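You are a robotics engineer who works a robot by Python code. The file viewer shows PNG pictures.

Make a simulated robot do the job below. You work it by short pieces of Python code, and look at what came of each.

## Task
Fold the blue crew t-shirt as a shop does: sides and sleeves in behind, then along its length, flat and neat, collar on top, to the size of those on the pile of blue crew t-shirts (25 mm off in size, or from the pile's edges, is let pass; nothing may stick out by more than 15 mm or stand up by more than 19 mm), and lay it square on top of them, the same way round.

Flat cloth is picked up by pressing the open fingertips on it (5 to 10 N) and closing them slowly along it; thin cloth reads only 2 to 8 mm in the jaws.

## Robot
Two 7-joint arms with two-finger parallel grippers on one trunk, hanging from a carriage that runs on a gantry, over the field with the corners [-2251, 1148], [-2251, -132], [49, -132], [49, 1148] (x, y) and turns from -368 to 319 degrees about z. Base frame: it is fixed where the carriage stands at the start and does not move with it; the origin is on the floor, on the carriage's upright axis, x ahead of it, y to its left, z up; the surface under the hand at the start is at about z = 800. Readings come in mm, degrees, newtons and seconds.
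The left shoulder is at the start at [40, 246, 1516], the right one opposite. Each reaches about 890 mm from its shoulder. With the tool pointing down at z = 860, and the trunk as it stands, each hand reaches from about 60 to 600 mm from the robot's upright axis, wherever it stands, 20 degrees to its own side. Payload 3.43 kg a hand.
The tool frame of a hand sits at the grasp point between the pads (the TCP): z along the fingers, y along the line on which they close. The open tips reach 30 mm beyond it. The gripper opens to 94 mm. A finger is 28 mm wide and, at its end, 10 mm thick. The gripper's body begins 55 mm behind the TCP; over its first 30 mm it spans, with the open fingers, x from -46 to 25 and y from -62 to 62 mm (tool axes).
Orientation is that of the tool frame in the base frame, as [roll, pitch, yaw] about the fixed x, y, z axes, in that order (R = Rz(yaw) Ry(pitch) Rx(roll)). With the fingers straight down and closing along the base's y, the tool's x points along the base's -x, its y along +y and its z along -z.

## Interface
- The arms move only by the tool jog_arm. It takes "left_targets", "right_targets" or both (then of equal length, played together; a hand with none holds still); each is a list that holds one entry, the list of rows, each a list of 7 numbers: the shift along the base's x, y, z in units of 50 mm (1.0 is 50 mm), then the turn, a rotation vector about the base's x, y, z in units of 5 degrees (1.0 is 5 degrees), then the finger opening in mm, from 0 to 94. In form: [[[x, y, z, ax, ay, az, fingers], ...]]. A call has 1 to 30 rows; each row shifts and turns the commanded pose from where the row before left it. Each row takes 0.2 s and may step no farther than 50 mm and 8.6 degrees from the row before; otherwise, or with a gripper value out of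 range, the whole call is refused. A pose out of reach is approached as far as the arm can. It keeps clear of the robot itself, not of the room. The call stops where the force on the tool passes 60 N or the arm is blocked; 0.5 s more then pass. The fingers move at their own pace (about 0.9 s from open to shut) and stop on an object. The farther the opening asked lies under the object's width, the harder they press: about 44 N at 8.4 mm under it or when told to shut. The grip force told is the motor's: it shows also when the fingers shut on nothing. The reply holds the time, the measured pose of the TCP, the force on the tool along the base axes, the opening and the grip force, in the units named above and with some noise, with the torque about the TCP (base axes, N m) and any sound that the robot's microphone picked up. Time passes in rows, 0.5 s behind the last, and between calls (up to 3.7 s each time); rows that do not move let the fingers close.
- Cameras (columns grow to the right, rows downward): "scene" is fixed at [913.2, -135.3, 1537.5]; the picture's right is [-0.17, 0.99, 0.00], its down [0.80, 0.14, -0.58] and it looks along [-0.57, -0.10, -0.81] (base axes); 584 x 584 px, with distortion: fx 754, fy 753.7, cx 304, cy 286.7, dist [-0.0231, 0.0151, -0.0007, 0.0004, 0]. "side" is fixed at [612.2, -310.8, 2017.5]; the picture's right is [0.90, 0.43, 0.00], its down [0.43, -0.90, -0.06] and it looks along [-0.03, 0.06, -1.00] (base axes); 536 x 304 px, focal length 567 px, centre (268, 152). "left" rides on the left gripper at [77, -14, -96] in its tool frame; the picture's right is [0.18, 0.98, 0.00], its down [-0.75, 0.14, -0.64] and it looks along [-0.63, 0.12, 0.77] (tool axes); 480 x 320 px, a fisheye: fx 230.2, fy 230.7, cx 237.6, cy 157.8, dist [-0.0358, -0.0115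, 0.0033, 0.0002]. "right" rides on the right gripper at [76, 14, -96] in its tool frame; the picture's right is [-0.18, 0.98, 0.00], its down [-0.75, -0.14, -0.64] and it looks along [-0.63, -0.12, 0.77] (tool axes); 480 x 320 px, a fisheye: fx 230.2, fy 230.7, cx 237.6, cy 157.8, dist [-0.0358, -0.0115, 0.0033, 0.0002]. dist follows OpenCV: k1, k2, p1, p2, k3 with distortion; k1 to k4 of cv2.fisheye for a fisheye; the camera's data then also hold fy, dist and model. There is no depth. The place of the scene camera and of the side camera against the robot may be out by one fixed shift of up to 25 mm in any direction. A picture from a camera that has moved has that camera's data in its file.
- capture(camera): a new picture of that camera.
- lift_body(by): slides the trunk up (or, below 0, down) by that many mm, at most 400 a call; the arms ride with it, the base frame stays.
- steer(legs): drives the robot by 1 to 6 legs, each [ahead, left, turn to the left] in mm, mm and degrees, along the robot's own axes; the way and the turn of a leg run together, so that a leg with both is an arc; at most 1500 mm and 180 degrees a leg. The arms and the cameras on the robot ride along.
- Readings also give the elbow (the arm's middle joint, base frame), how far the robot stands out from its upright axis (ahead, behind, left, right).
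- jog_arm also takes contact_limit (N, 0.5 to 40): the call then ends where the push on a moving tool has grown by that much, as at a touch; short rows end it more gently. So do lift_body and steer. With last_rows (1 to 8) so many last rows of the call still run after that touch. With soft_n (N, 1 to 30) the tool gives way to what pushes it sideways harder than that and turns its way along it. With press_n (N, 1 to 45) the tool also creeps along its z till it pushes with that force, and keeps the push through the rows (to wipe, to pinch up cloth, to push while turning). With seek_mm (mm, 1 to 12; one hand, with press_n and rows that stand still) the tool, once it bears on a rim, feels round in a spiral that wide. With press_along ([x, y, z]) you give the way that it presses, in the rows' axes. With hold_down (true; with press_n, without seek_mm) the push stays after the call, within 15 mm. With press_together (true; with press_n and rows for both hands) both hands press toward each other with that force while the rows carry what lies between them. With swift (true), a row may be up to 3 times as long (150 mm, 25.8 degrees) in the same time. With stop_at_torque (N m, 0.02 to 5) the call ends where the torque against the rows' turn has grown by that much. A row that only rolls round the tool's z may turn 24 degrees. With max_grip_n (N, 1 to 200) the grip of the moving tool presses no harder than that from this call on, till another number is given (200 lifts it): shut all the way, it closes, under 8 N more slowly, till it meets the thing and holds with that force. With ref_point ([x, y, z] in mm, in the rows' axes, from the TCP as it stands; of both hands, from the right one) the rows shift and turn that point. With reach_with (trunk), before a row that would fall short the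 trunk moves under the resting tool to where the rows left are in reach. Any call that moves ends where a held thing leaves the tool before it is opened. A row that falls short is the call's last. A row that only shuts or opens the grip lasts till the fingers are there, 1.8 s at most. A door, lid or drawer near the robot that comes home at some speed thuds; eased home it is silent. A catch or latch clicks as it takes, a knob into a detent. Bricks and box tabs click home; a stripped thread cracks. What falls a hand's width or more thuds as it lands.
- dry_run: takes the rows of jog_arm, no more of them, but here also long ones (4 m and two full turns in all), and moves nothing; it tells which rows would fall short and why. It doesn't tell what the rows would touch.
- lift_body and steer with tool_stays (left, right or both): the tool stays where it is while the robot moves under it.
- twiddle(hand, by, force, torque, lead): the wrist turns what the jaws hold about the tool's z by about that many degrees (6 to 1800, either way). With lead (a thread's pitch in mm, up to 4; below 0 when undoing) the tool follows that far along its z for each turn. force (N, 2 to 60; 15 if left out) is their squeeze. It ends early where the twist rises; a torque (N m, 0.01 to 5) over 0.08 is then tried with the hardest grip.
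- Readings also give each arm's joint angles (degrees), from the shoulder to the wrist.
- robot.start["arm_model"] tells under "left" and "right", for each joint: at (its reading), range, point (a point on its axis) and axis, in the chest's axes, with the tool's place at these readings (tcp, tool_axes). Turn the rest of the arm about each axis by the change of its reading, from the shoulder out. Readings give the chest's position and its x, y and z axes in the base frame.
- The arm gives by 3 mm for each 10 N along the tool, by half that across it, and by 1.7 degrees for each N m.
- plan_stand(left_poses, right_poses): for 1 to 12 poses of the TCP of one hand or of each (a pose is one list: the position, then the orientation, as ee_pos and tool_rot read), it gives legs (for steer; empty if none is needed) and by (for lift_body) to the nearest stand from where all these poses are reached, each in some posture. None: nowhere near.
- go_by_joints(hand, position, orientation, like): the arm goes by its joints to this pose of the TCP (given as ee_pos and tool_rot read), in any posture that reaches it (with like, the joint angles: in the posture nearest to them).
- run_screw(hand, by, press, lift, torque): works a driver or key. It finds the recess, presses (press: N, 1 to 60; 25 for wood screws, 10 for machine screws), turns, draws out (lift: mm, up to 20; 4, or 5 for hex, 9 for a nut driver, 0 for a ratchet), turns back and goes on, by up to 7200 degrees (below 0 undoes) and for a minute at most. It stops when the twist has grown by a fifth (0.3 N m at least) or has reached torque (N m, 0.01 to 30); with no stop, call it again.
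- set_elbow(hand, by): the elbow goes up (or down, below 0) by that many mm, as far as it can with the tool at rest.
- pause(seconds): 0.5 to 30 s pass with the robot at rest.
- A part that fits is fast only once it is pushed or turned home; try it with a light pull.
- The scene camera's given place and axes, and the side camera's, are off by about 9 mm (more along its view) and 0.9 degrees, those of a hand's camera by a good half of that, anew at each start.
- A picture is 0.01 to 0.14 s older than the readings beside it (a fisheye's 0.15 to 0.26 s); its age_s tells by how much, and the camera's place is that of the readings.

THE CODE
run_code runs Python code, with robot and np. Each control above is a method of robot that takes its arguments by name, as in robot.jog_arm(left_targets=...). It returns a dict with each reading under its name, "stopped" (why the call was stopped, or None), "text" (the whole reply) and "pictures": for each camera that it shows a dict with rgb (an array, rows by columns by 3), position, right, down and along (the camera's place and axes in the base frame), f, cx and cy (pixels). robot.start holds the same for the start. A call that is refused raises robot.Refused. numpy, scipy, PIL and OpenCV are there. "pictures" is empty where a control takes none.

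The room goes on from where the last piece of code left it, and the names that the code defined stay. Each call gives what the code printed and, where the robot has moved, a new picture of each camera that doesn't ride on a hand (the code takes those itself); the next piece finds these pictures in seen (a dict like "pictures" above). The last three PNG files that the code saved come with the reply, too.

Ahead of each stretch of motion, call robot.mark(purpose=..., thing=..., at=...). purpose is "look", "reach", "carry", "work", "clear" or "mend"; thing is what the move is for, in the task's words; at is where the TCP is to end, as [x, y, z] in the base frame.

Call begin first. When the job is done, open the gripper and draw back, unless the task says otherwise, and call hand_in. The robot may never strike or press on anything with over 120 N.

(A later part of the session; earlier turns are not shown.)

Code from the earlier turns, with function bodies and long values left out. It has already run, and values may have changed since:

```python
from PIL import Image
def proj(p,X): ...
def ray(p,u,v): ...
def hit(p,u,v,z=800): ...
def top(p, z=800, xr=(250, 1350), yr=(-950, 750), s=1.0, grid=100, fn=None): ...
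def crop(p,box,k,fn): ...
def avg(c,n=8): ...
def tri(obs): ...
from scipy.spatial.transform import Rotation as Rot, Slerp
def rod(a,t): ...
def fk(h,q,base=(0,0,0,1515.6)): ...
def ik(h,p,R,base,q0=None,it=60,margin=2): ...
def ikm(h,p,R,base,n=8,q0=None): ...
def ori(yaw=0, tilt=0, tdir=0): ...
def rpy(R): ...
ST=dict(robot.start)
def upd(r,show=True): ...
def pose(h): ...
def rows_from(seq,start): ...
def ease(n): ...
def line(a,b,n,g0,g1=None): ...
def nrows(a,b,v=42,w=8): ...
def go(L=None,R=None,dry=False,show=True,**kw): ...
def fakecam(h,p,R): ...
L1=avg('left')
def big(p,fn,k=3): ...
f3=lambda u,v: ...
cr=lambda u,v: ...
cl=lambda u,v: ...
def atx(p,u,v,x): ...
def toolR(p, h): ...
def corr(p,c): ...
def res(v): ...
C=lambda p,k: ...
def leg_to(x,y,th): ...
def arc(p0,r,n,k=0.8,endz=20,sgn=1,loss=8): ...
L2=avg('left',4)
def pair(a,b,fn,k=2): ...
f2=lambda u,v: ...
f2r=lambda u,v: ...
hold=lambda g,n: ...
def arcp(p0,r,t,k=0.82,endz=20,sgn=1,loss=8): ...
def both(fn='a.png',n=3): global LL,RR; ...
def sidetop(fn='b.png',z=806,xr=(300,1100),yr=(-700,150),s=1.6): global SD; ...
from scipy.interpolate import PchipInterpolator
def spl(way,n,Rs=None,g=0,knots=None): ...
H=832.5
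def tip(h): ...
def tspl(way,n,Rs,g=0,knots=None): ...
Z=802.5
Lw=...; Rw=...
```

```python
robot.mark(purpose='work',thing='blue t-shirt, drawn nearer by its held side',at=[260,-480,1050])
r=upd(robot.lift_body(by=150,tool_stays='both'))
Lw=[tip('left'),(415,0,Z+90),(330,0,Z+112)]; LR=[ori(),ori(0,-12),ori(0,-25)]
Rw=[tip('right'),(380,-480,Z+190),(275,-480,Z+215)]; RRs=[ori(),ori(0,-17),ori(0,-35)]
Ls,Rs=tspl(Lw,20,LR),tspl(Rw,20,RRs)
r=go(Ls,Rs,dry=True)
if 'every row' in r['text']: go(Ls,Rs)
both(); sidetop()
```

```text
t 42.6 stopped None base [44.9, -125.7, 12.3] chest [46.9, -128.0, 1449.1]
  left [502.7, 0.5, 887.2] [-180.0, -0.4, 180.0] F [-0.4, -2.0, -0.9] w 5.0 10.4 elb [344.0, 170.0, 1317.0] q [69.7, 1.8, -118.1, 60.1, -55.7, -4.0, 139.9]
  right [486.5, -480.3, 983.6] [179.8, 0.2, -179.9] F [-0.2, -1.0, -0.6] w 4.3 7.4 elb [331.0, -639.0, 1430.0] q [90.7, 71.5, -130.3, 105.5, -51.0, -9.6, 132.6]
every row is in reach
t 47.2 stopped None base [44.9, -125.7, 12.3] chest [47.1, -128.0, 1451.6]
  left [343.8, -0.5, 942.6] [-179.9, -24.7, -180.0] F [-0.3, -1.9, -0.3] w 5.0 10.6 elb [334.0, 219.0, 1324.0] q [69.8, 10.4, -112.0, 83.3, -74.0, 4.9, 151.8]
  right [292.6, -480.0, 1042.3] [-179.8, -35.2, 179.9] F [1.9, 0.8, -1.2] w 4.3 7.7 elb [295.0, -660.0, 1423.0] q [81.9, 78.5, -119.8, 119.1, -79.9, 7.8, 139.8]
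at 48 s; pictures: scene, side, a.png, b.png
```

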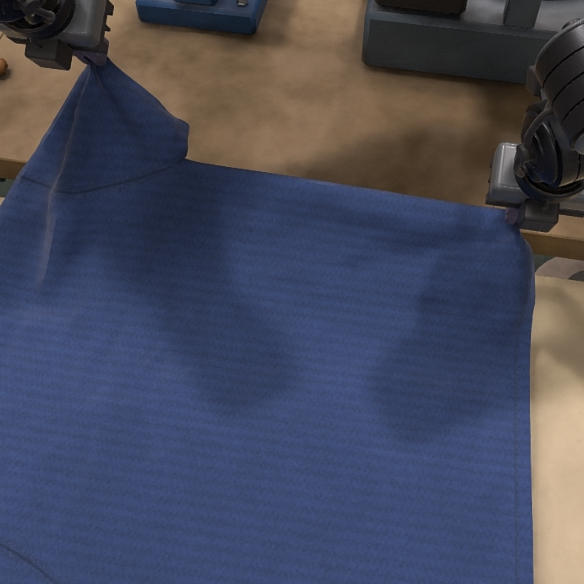

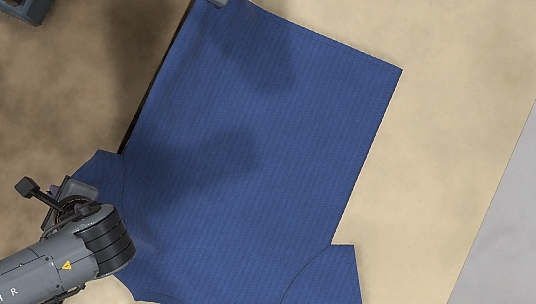

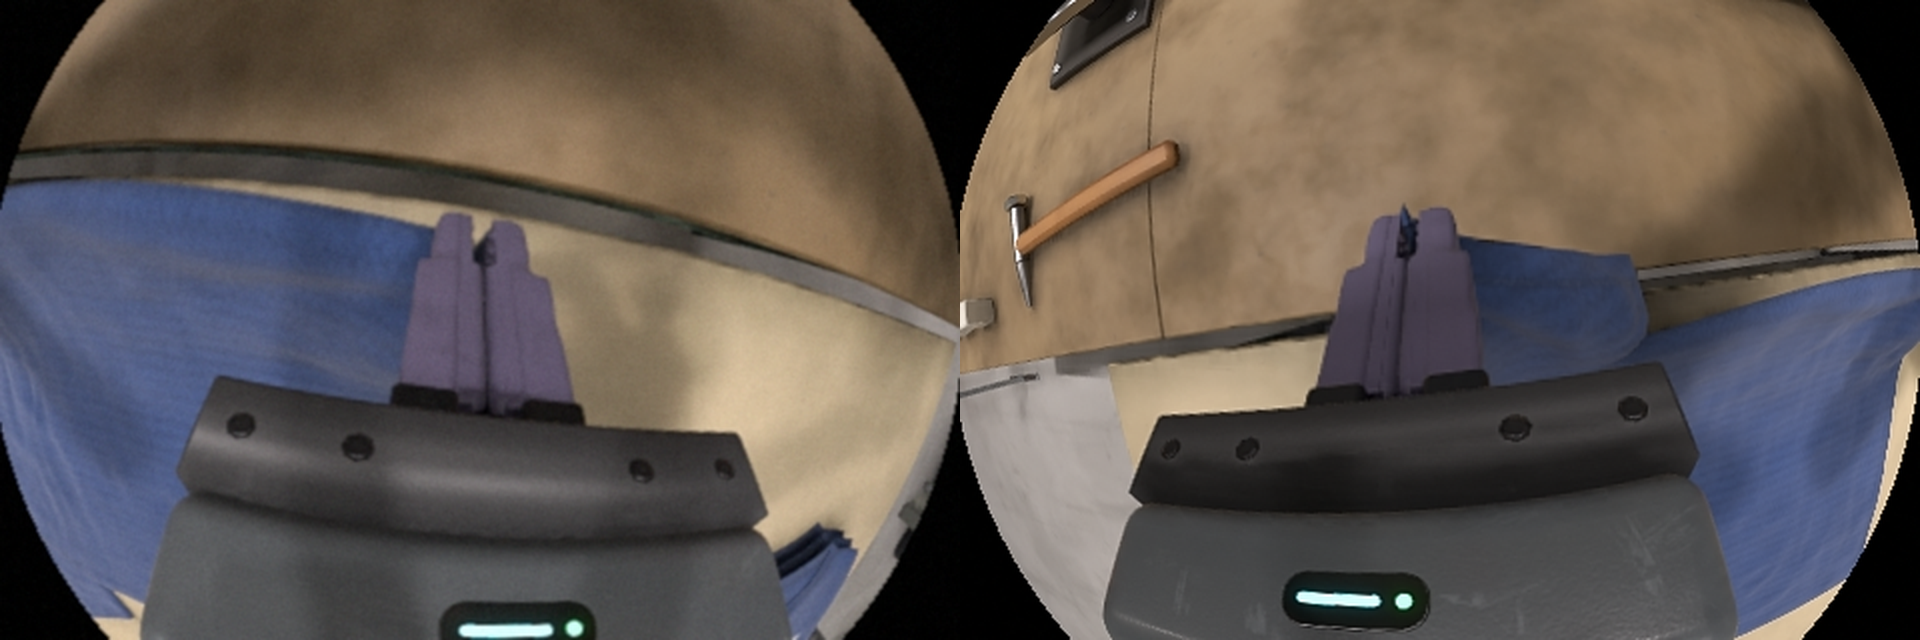

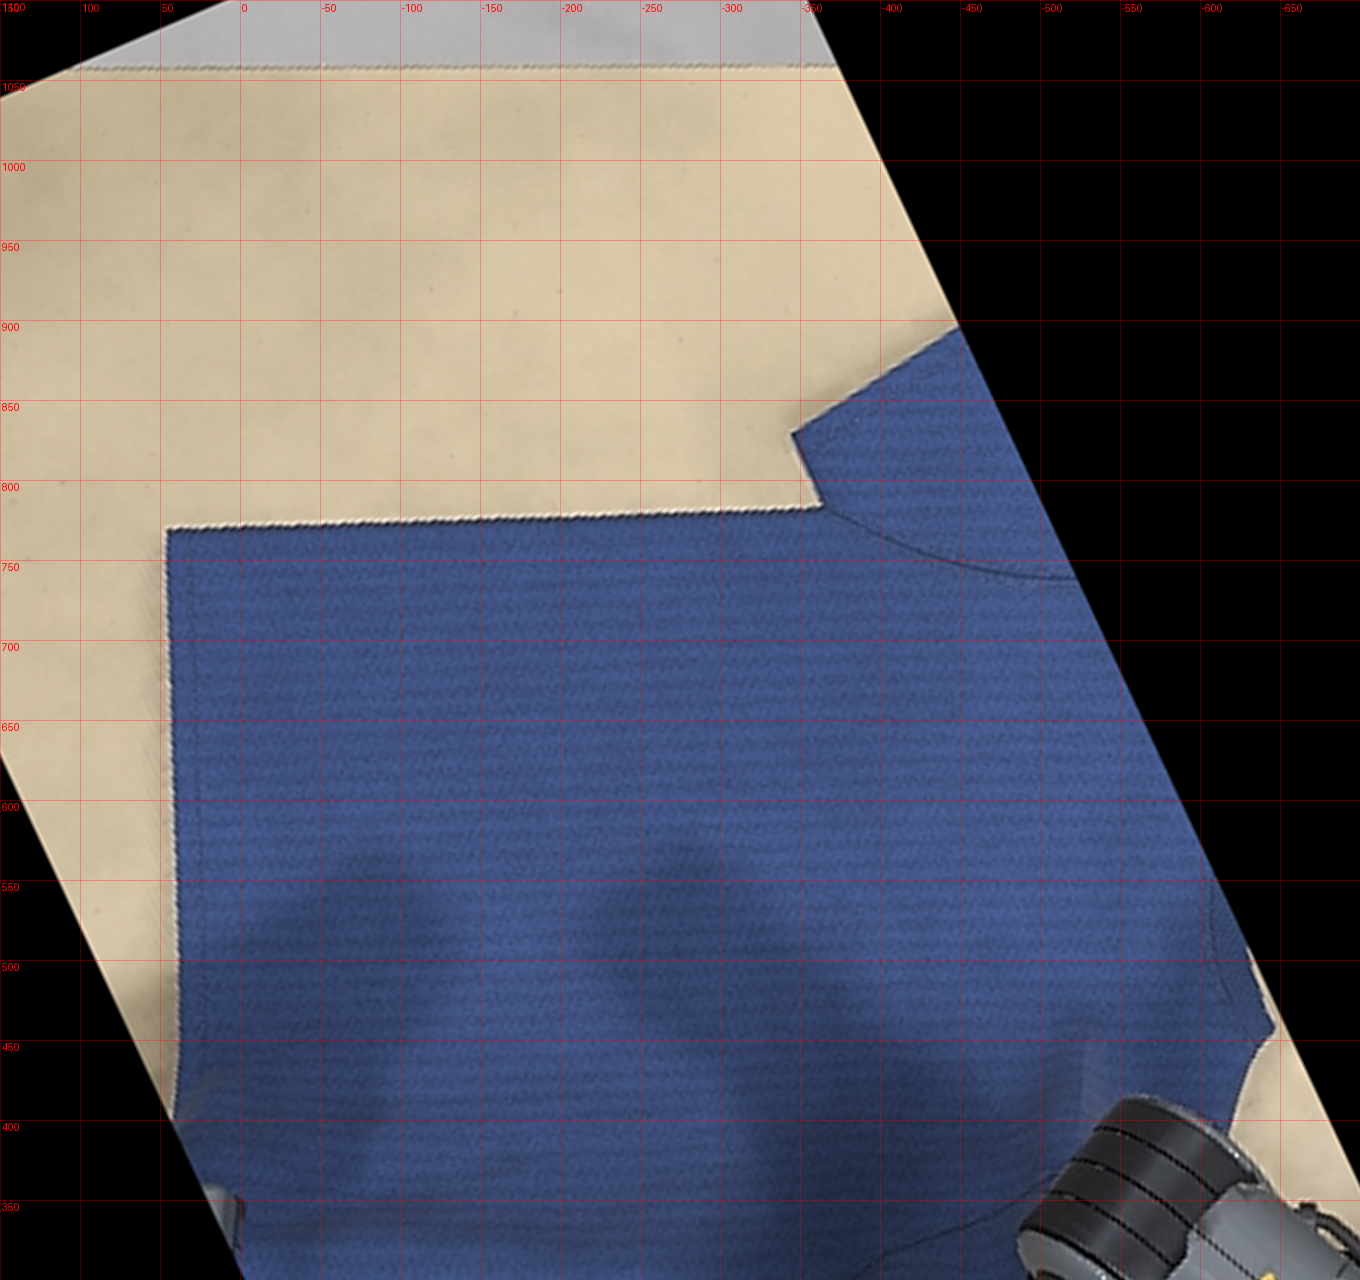

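```python
Lw=[tip('left'),(294,0,Z+114)]; LR=[pose('left')[1],ori(0,-35)]
Rw=[tip('right'),(222,-480,Z+216)]; RRs=[pose('right')[1],ori(0,-48)]
Ls,Rs=tspl(Lw,7,LR),tspl(Rw,7,RRs)
r=go(Ls,Rs,dry=True)
if 'every row' in r['text']: go(Ls,Rs)
both(); sidetop()
```

```text
every row is in reach
t 49.6 stopped None base [44.9, -125.7, 12.3] chest [47.0, -128.0, 1450.8]
  left [311.5, -0.1, 941.0] [179.9, -35.3, -179.9] F [-2.0, -0.1, -0.3] w 5.0 10.5 elb [338.0, 202.0, 1321.0] q [70.0, 7.3, -116.6, 79.6, -75.1, 16.5, 150.6]
  right [244.6, -480.6, 1038.7] [179.8, -48.1, -179.8] F [1.0, -0.3, -1.0] w 4.3 8.1 elb [314.0, -649.0, 1413.0] q [80.4, 74.2, -126.1, 116.5, -80.3, 15.8, 138.7]
at 50 s; pictures: scene, side, a.png, b.png
```

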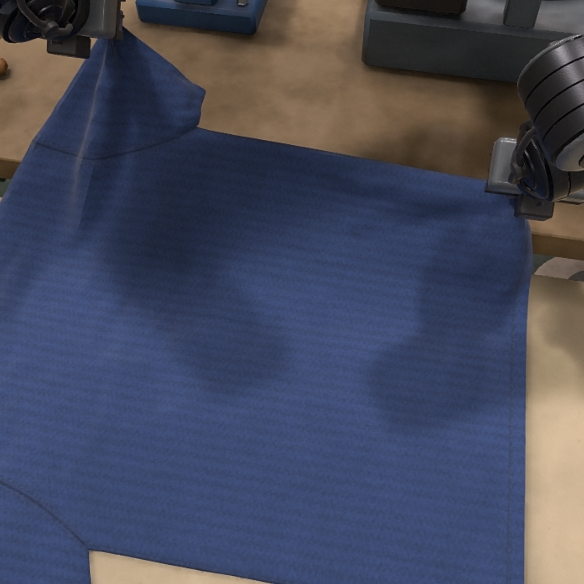

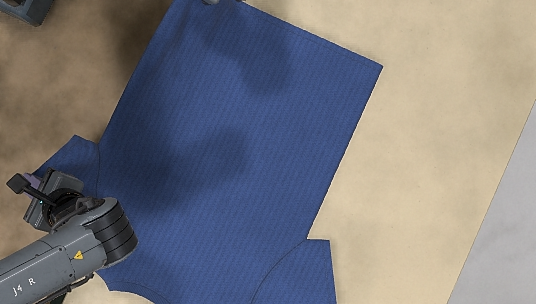

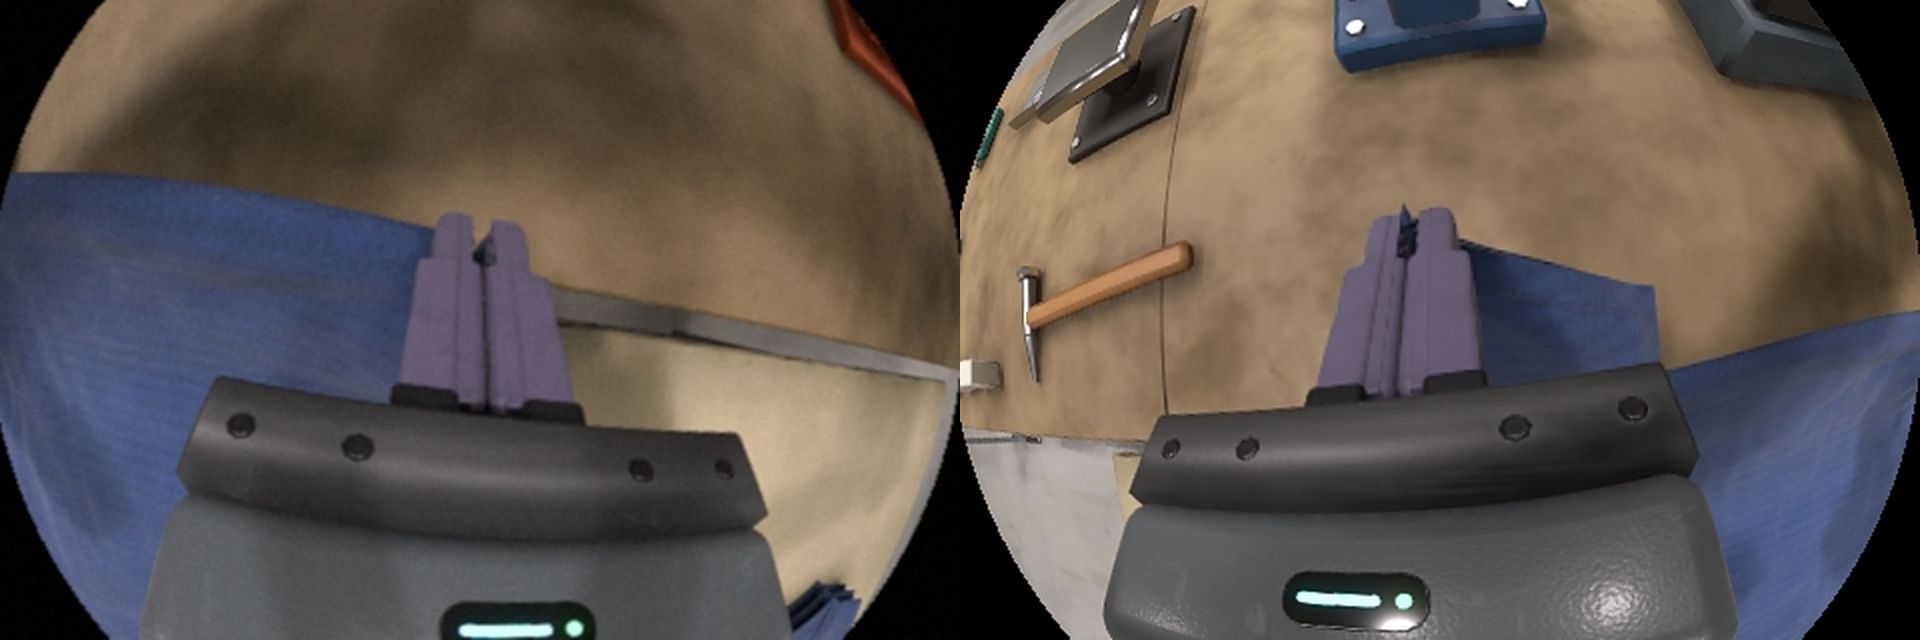

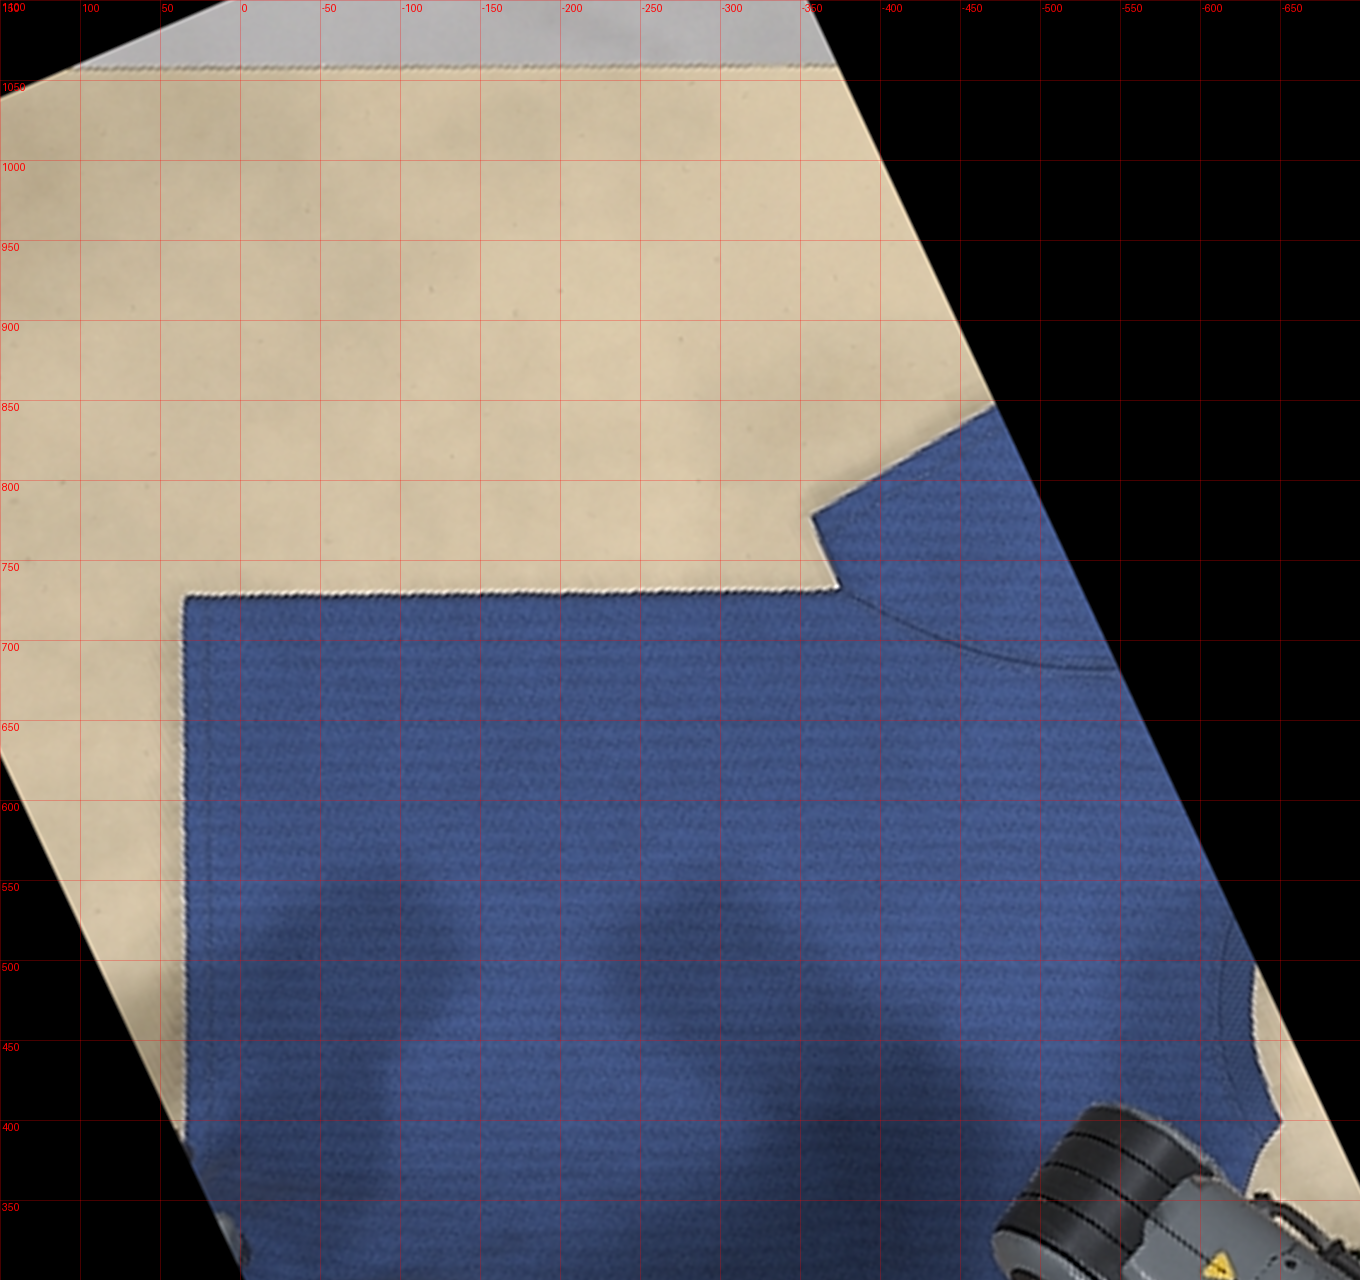

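```python
robot.mark(purpose='work',thing='near side and sleeve of the blue t-shirt',at=[555,-482,848])
Lw=[tip('left'),(326,-1,Z+84),(354,-1,Z+76),(385,-1,Z+50),(415,-1,Z+20)]; LR=[pose('left')[1],ori(0,-40),ori(0,-45),ori(0,-45),ori(0,-42)]
Rw=[tip('right'),(315,-482,Z+180),(385,-482,Z+172),(465,-482,Z+100),(543,-482,Z+20)]; RRs=[pose('right')[1],ori(0,-45),ori(0,-42),ori(0,-35),ori(0,-25)]
Ls,Rs=tspl(Lw,26,LR),tspl(Rw,26,RRs)
r=go(Ls,Rs,dry=True)
if 'every row' in r['text']:
    go(Ls,Rs); both(); sidetop()
```

```text
left hand would fall short: row 13, 14, 15, 16, 17, 18, 19, 20, 21, 22, 23, 24, 25 (row 13: joint 3 at its end (1 is at the shoulder); short by 4.0 mm and 1.0 degrees; the last pose is in reach with the trunk moved by -100.0 mm; with reach_with the robot looks for a place from which the rows are in reach)
at 50 s; pictures: scene, side
```

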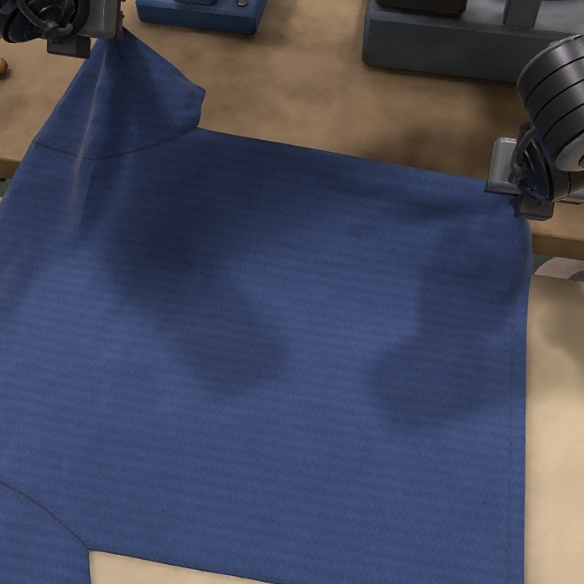

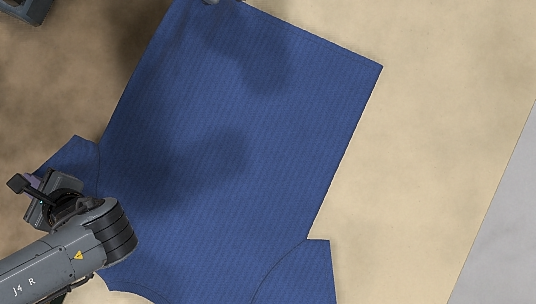

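```python
for tl in [(-38,-38,-33,-28),(-36,-34,-28,-22),(-35,-30,-22,-15)]:
    Lw=[tip('left'),(325,-1,Z+84),(350,-1,Z+74),(380,-1,Z+48),(408,-1,Z+20)]; LR=[pose('left')[1]]+[ori(0,t) for t in tl]
    Ls=tspl(Lw,26,LR)
    r=go(Ls,Rs,dry=True)
    if 'every row' in r['text']:
        print(tl); go(Ls,Rs); both(); sidetop(); break
```

```text
every row is in reach
(-38, -38, -33, -28)
t 55.7 stopped None base [44.9, -125.7, 12.3] chest [46.9, -127.8, 1451.6]
  left [420.9, -0.8, 849.5] [-180.0, -27.9, 179.9] F [-0.5, -2.1, 2.3] w 5.0 10.2 elb [314.0, 57.0, 1268.0] q [59.2, -17.6, -140.9, 24.3, -66.3, 38.8, 130.4]
  right [555.2, -480.5, 850.2] [179.9, -24.9, -179.8] F [-0.4, 0.0, -0.8] w 4.3 8.1 elb [419.0, -412.0, 1267.0] q [59.2, 22.4, -138.8, 21.1, -57.1, 48.3, 116.1]
at 56 s; pictures: scene, side, a.png, b.png
```

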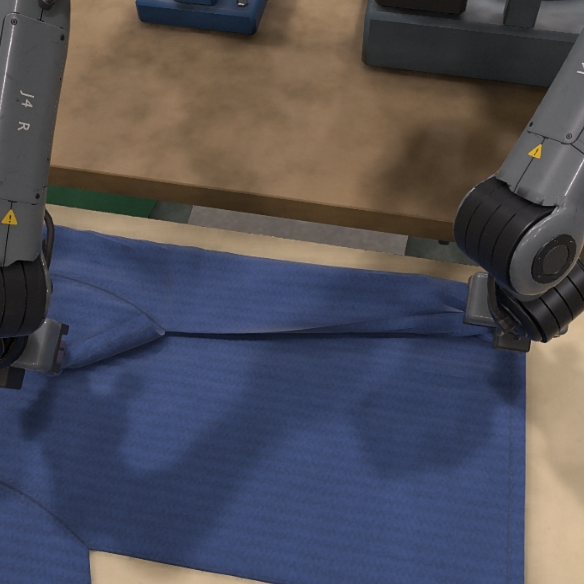

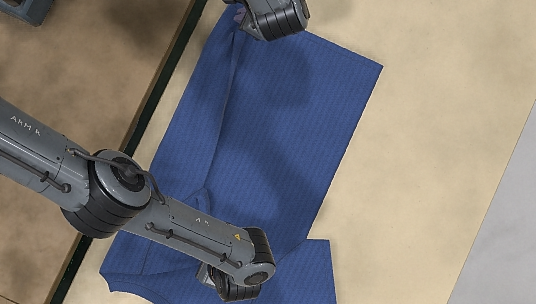

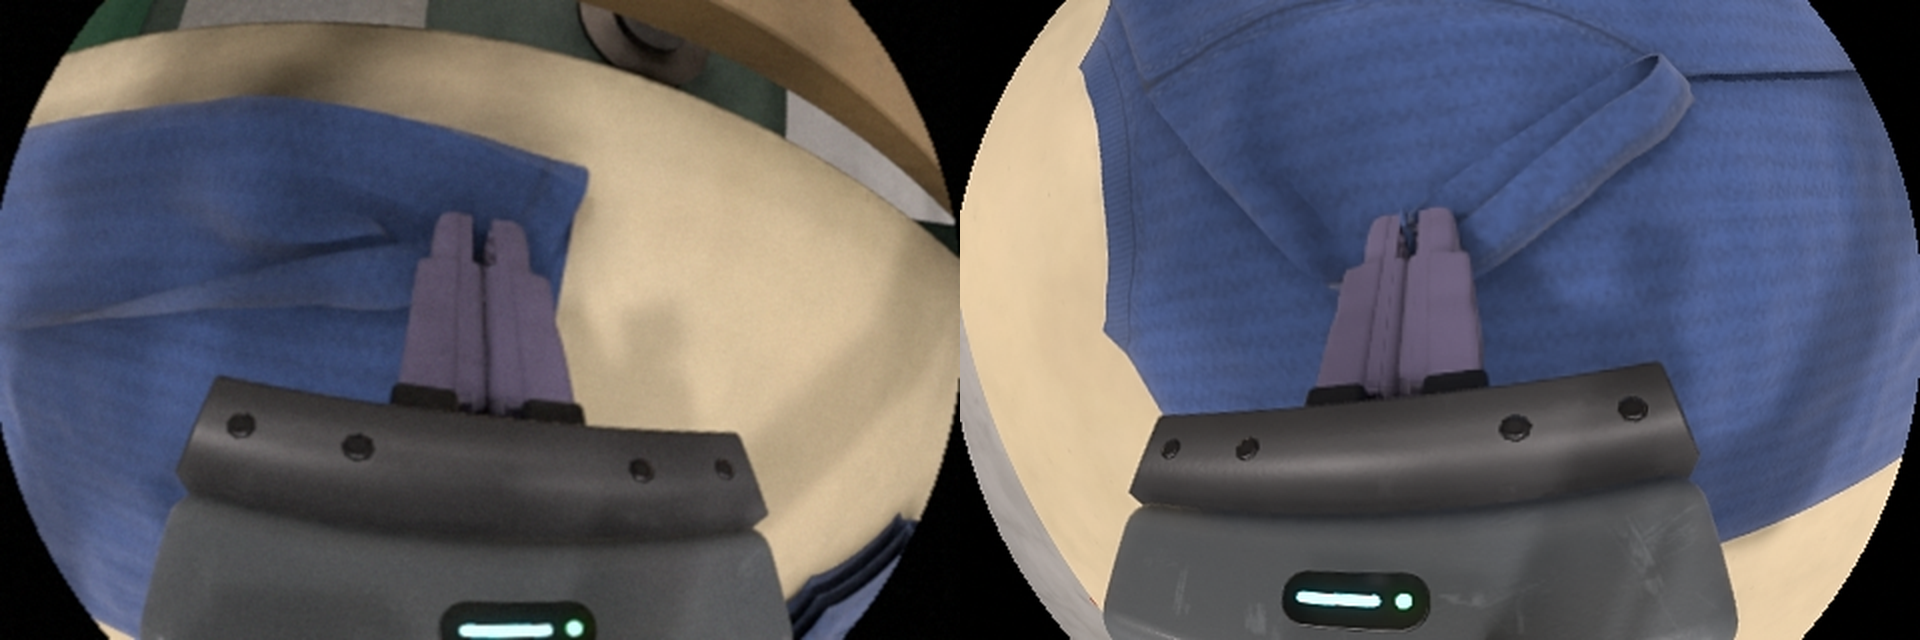

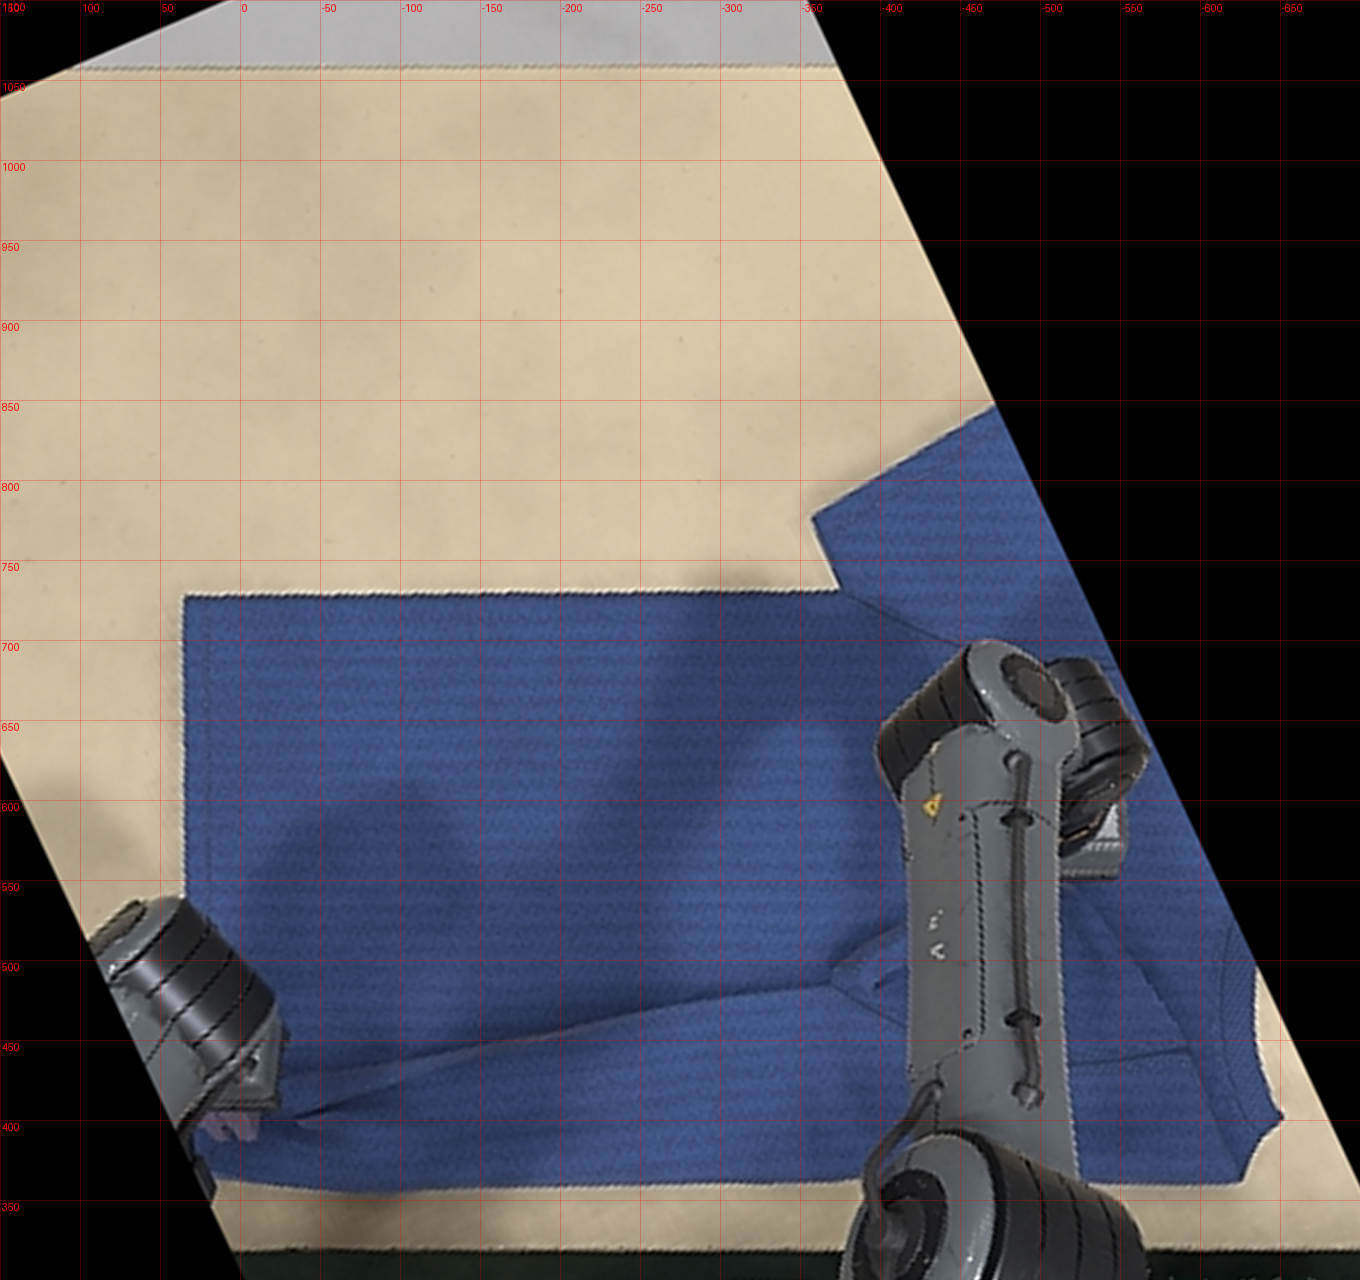

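```python
robot.mark(purpose='clear',thing='near side of the blue t-shirt',at=[610,-482,860])
tl,tr=tip('left'),tip('right')
Lw=[tl,tl+[6,0,-3],tl+[14,0,-4],tl+[45,0,-4],tl+[75,0,10]]; LR=[pose('left')[1],ori(0,-26),ori(0,-23),ori(0,-14),ori(0,-3)]
Rw=[tr,tr+[6,0,-2],tr+[14,0,-3],tr+[45,0,-3],tr+[75,0,10]]; RRs=[pose('right')[1],ori(0,-23),ori(0,-20),ori(0,-11),ori(0,0)]
g=[5,16,24,24,24]
Ls,Rs=tspl(Lw,14,LR,g),tspl(Rw,14,RRs,g)
Ls=[(p,R,max(gg,14)) for p,R,gg in Ls]; Rs=[(p,R,max(gg,14)) for p,R,gg in Rs]
r=go(Ls,Rs,dry=True)
if 'every row' in r['text']:
    go(Ls,Rs); both(); sidetop()
```

```text
every row is in reach
t 59.0 stopped None base [44.9, -125.7, 12.3] chest [46.9, -127.9, 1450.8]
  left [483.5, -0.2, 863.5] [-179.9, -3.0, 179.7] F [-0.1, -1.0, 0.3] w 24.1 0.1 elb [339.0, 160.0, 1306.0] q [67.4, 0.1, -121.1, 57.1, -54.2, -1.3, 139.8]
  right [617.0, -481.3, 863.0] [-179.9, 0.2, 179.8] F [-1.2, 0.4, -1.0] w 24.5 0.1 elb [405.0, -524.0, 1319.0] q [62.0, 44.6, -108.4, 53.3, -47.3, 4.7, 116.4]
at 59 s; pictures: scene, side, a.png, b.png
```

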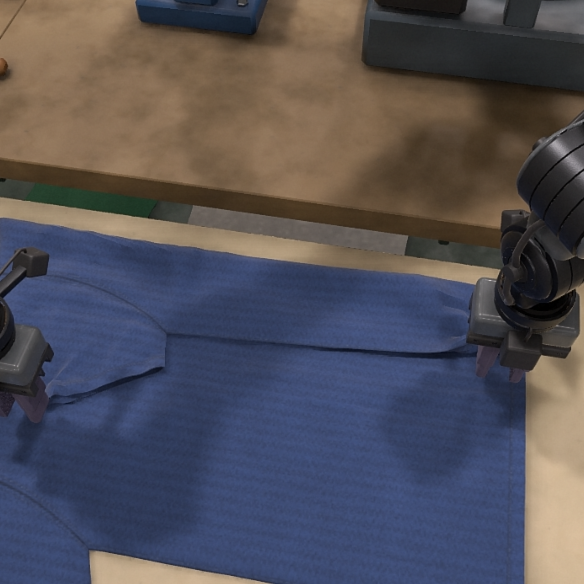

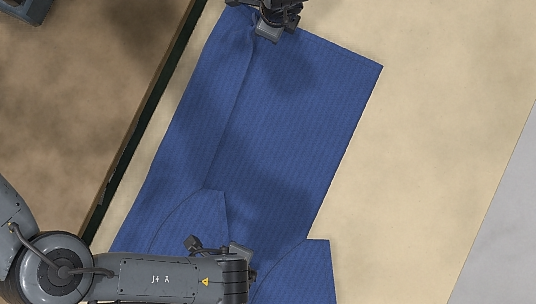

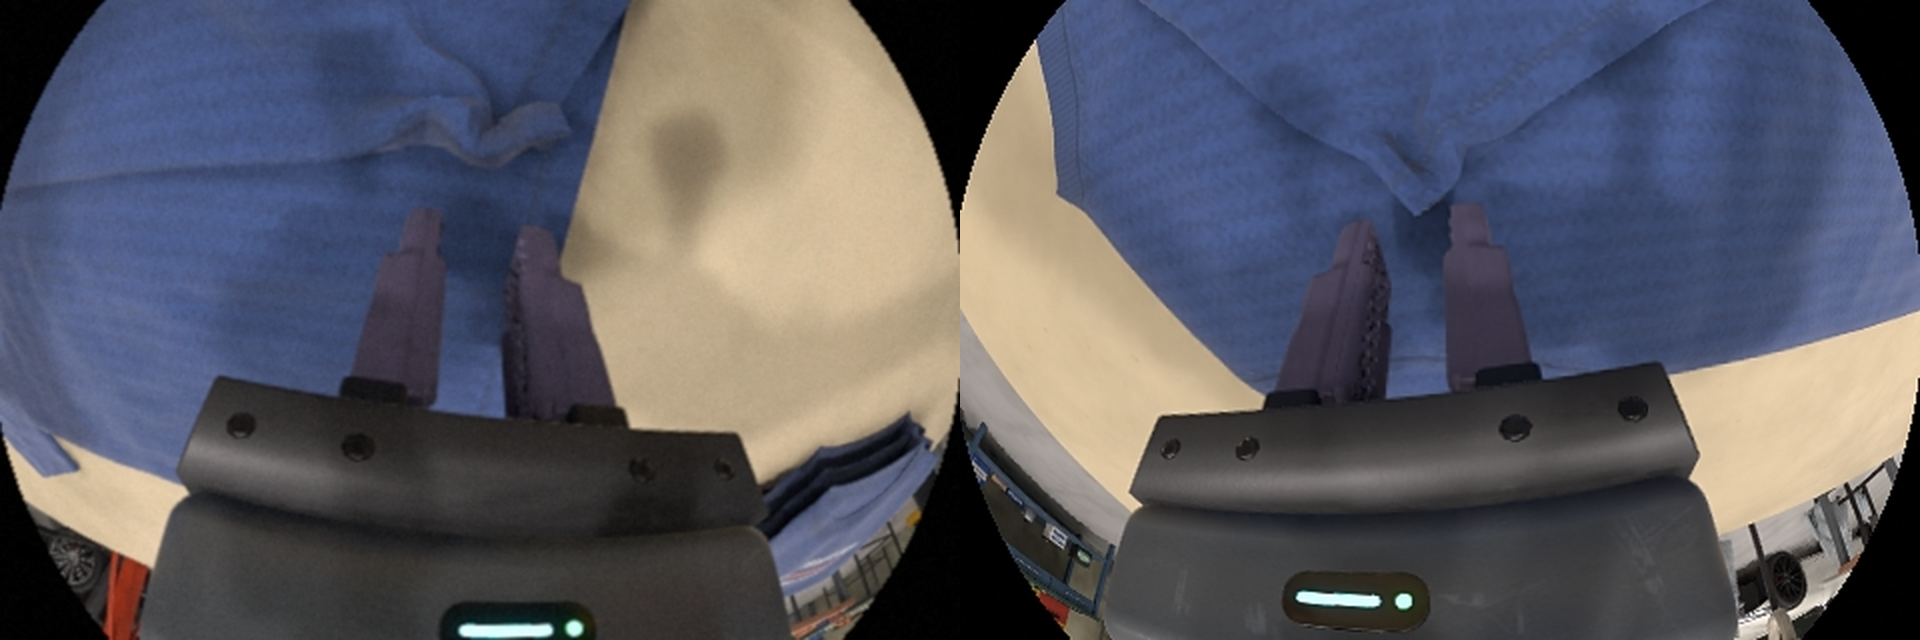

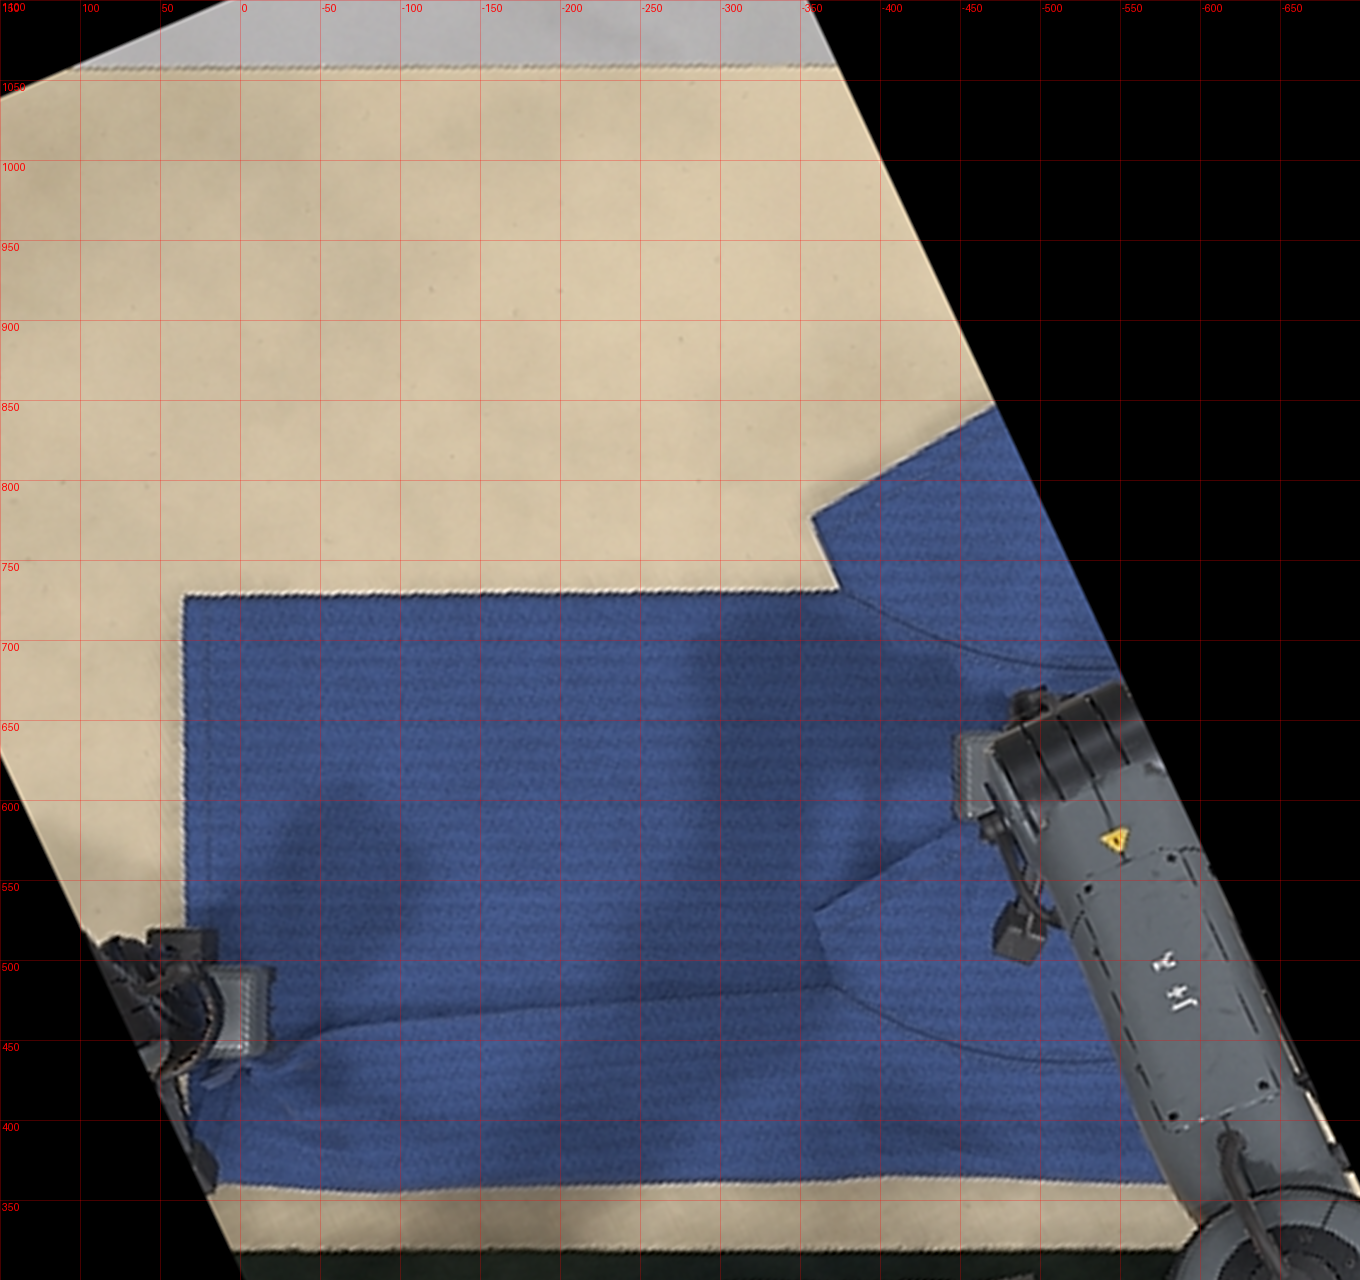

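```python
LL=avg('left',8)
crop(LL,(130,0,350,150),7,'a.png'); top(C(LL,'left'),z=814,xr=(330,560),yr=(-120,100),s=4.5,grid=20,fn='b.png')
ims=[top(C(p,'left'),z=846,xr=(520,1020),yr=(200,680),s=1.3,grid=50) for p in (L1,L2,LL)]
I=Image.new('RGB',(sum(i.width for i in ims),ims[0].height)); x=0
for i in ims: I.paste(i,(x,0)); x+=i.width
I.save('c.png')
```

```text
at 59 s; pictures: a.png, b.png, c.png
```

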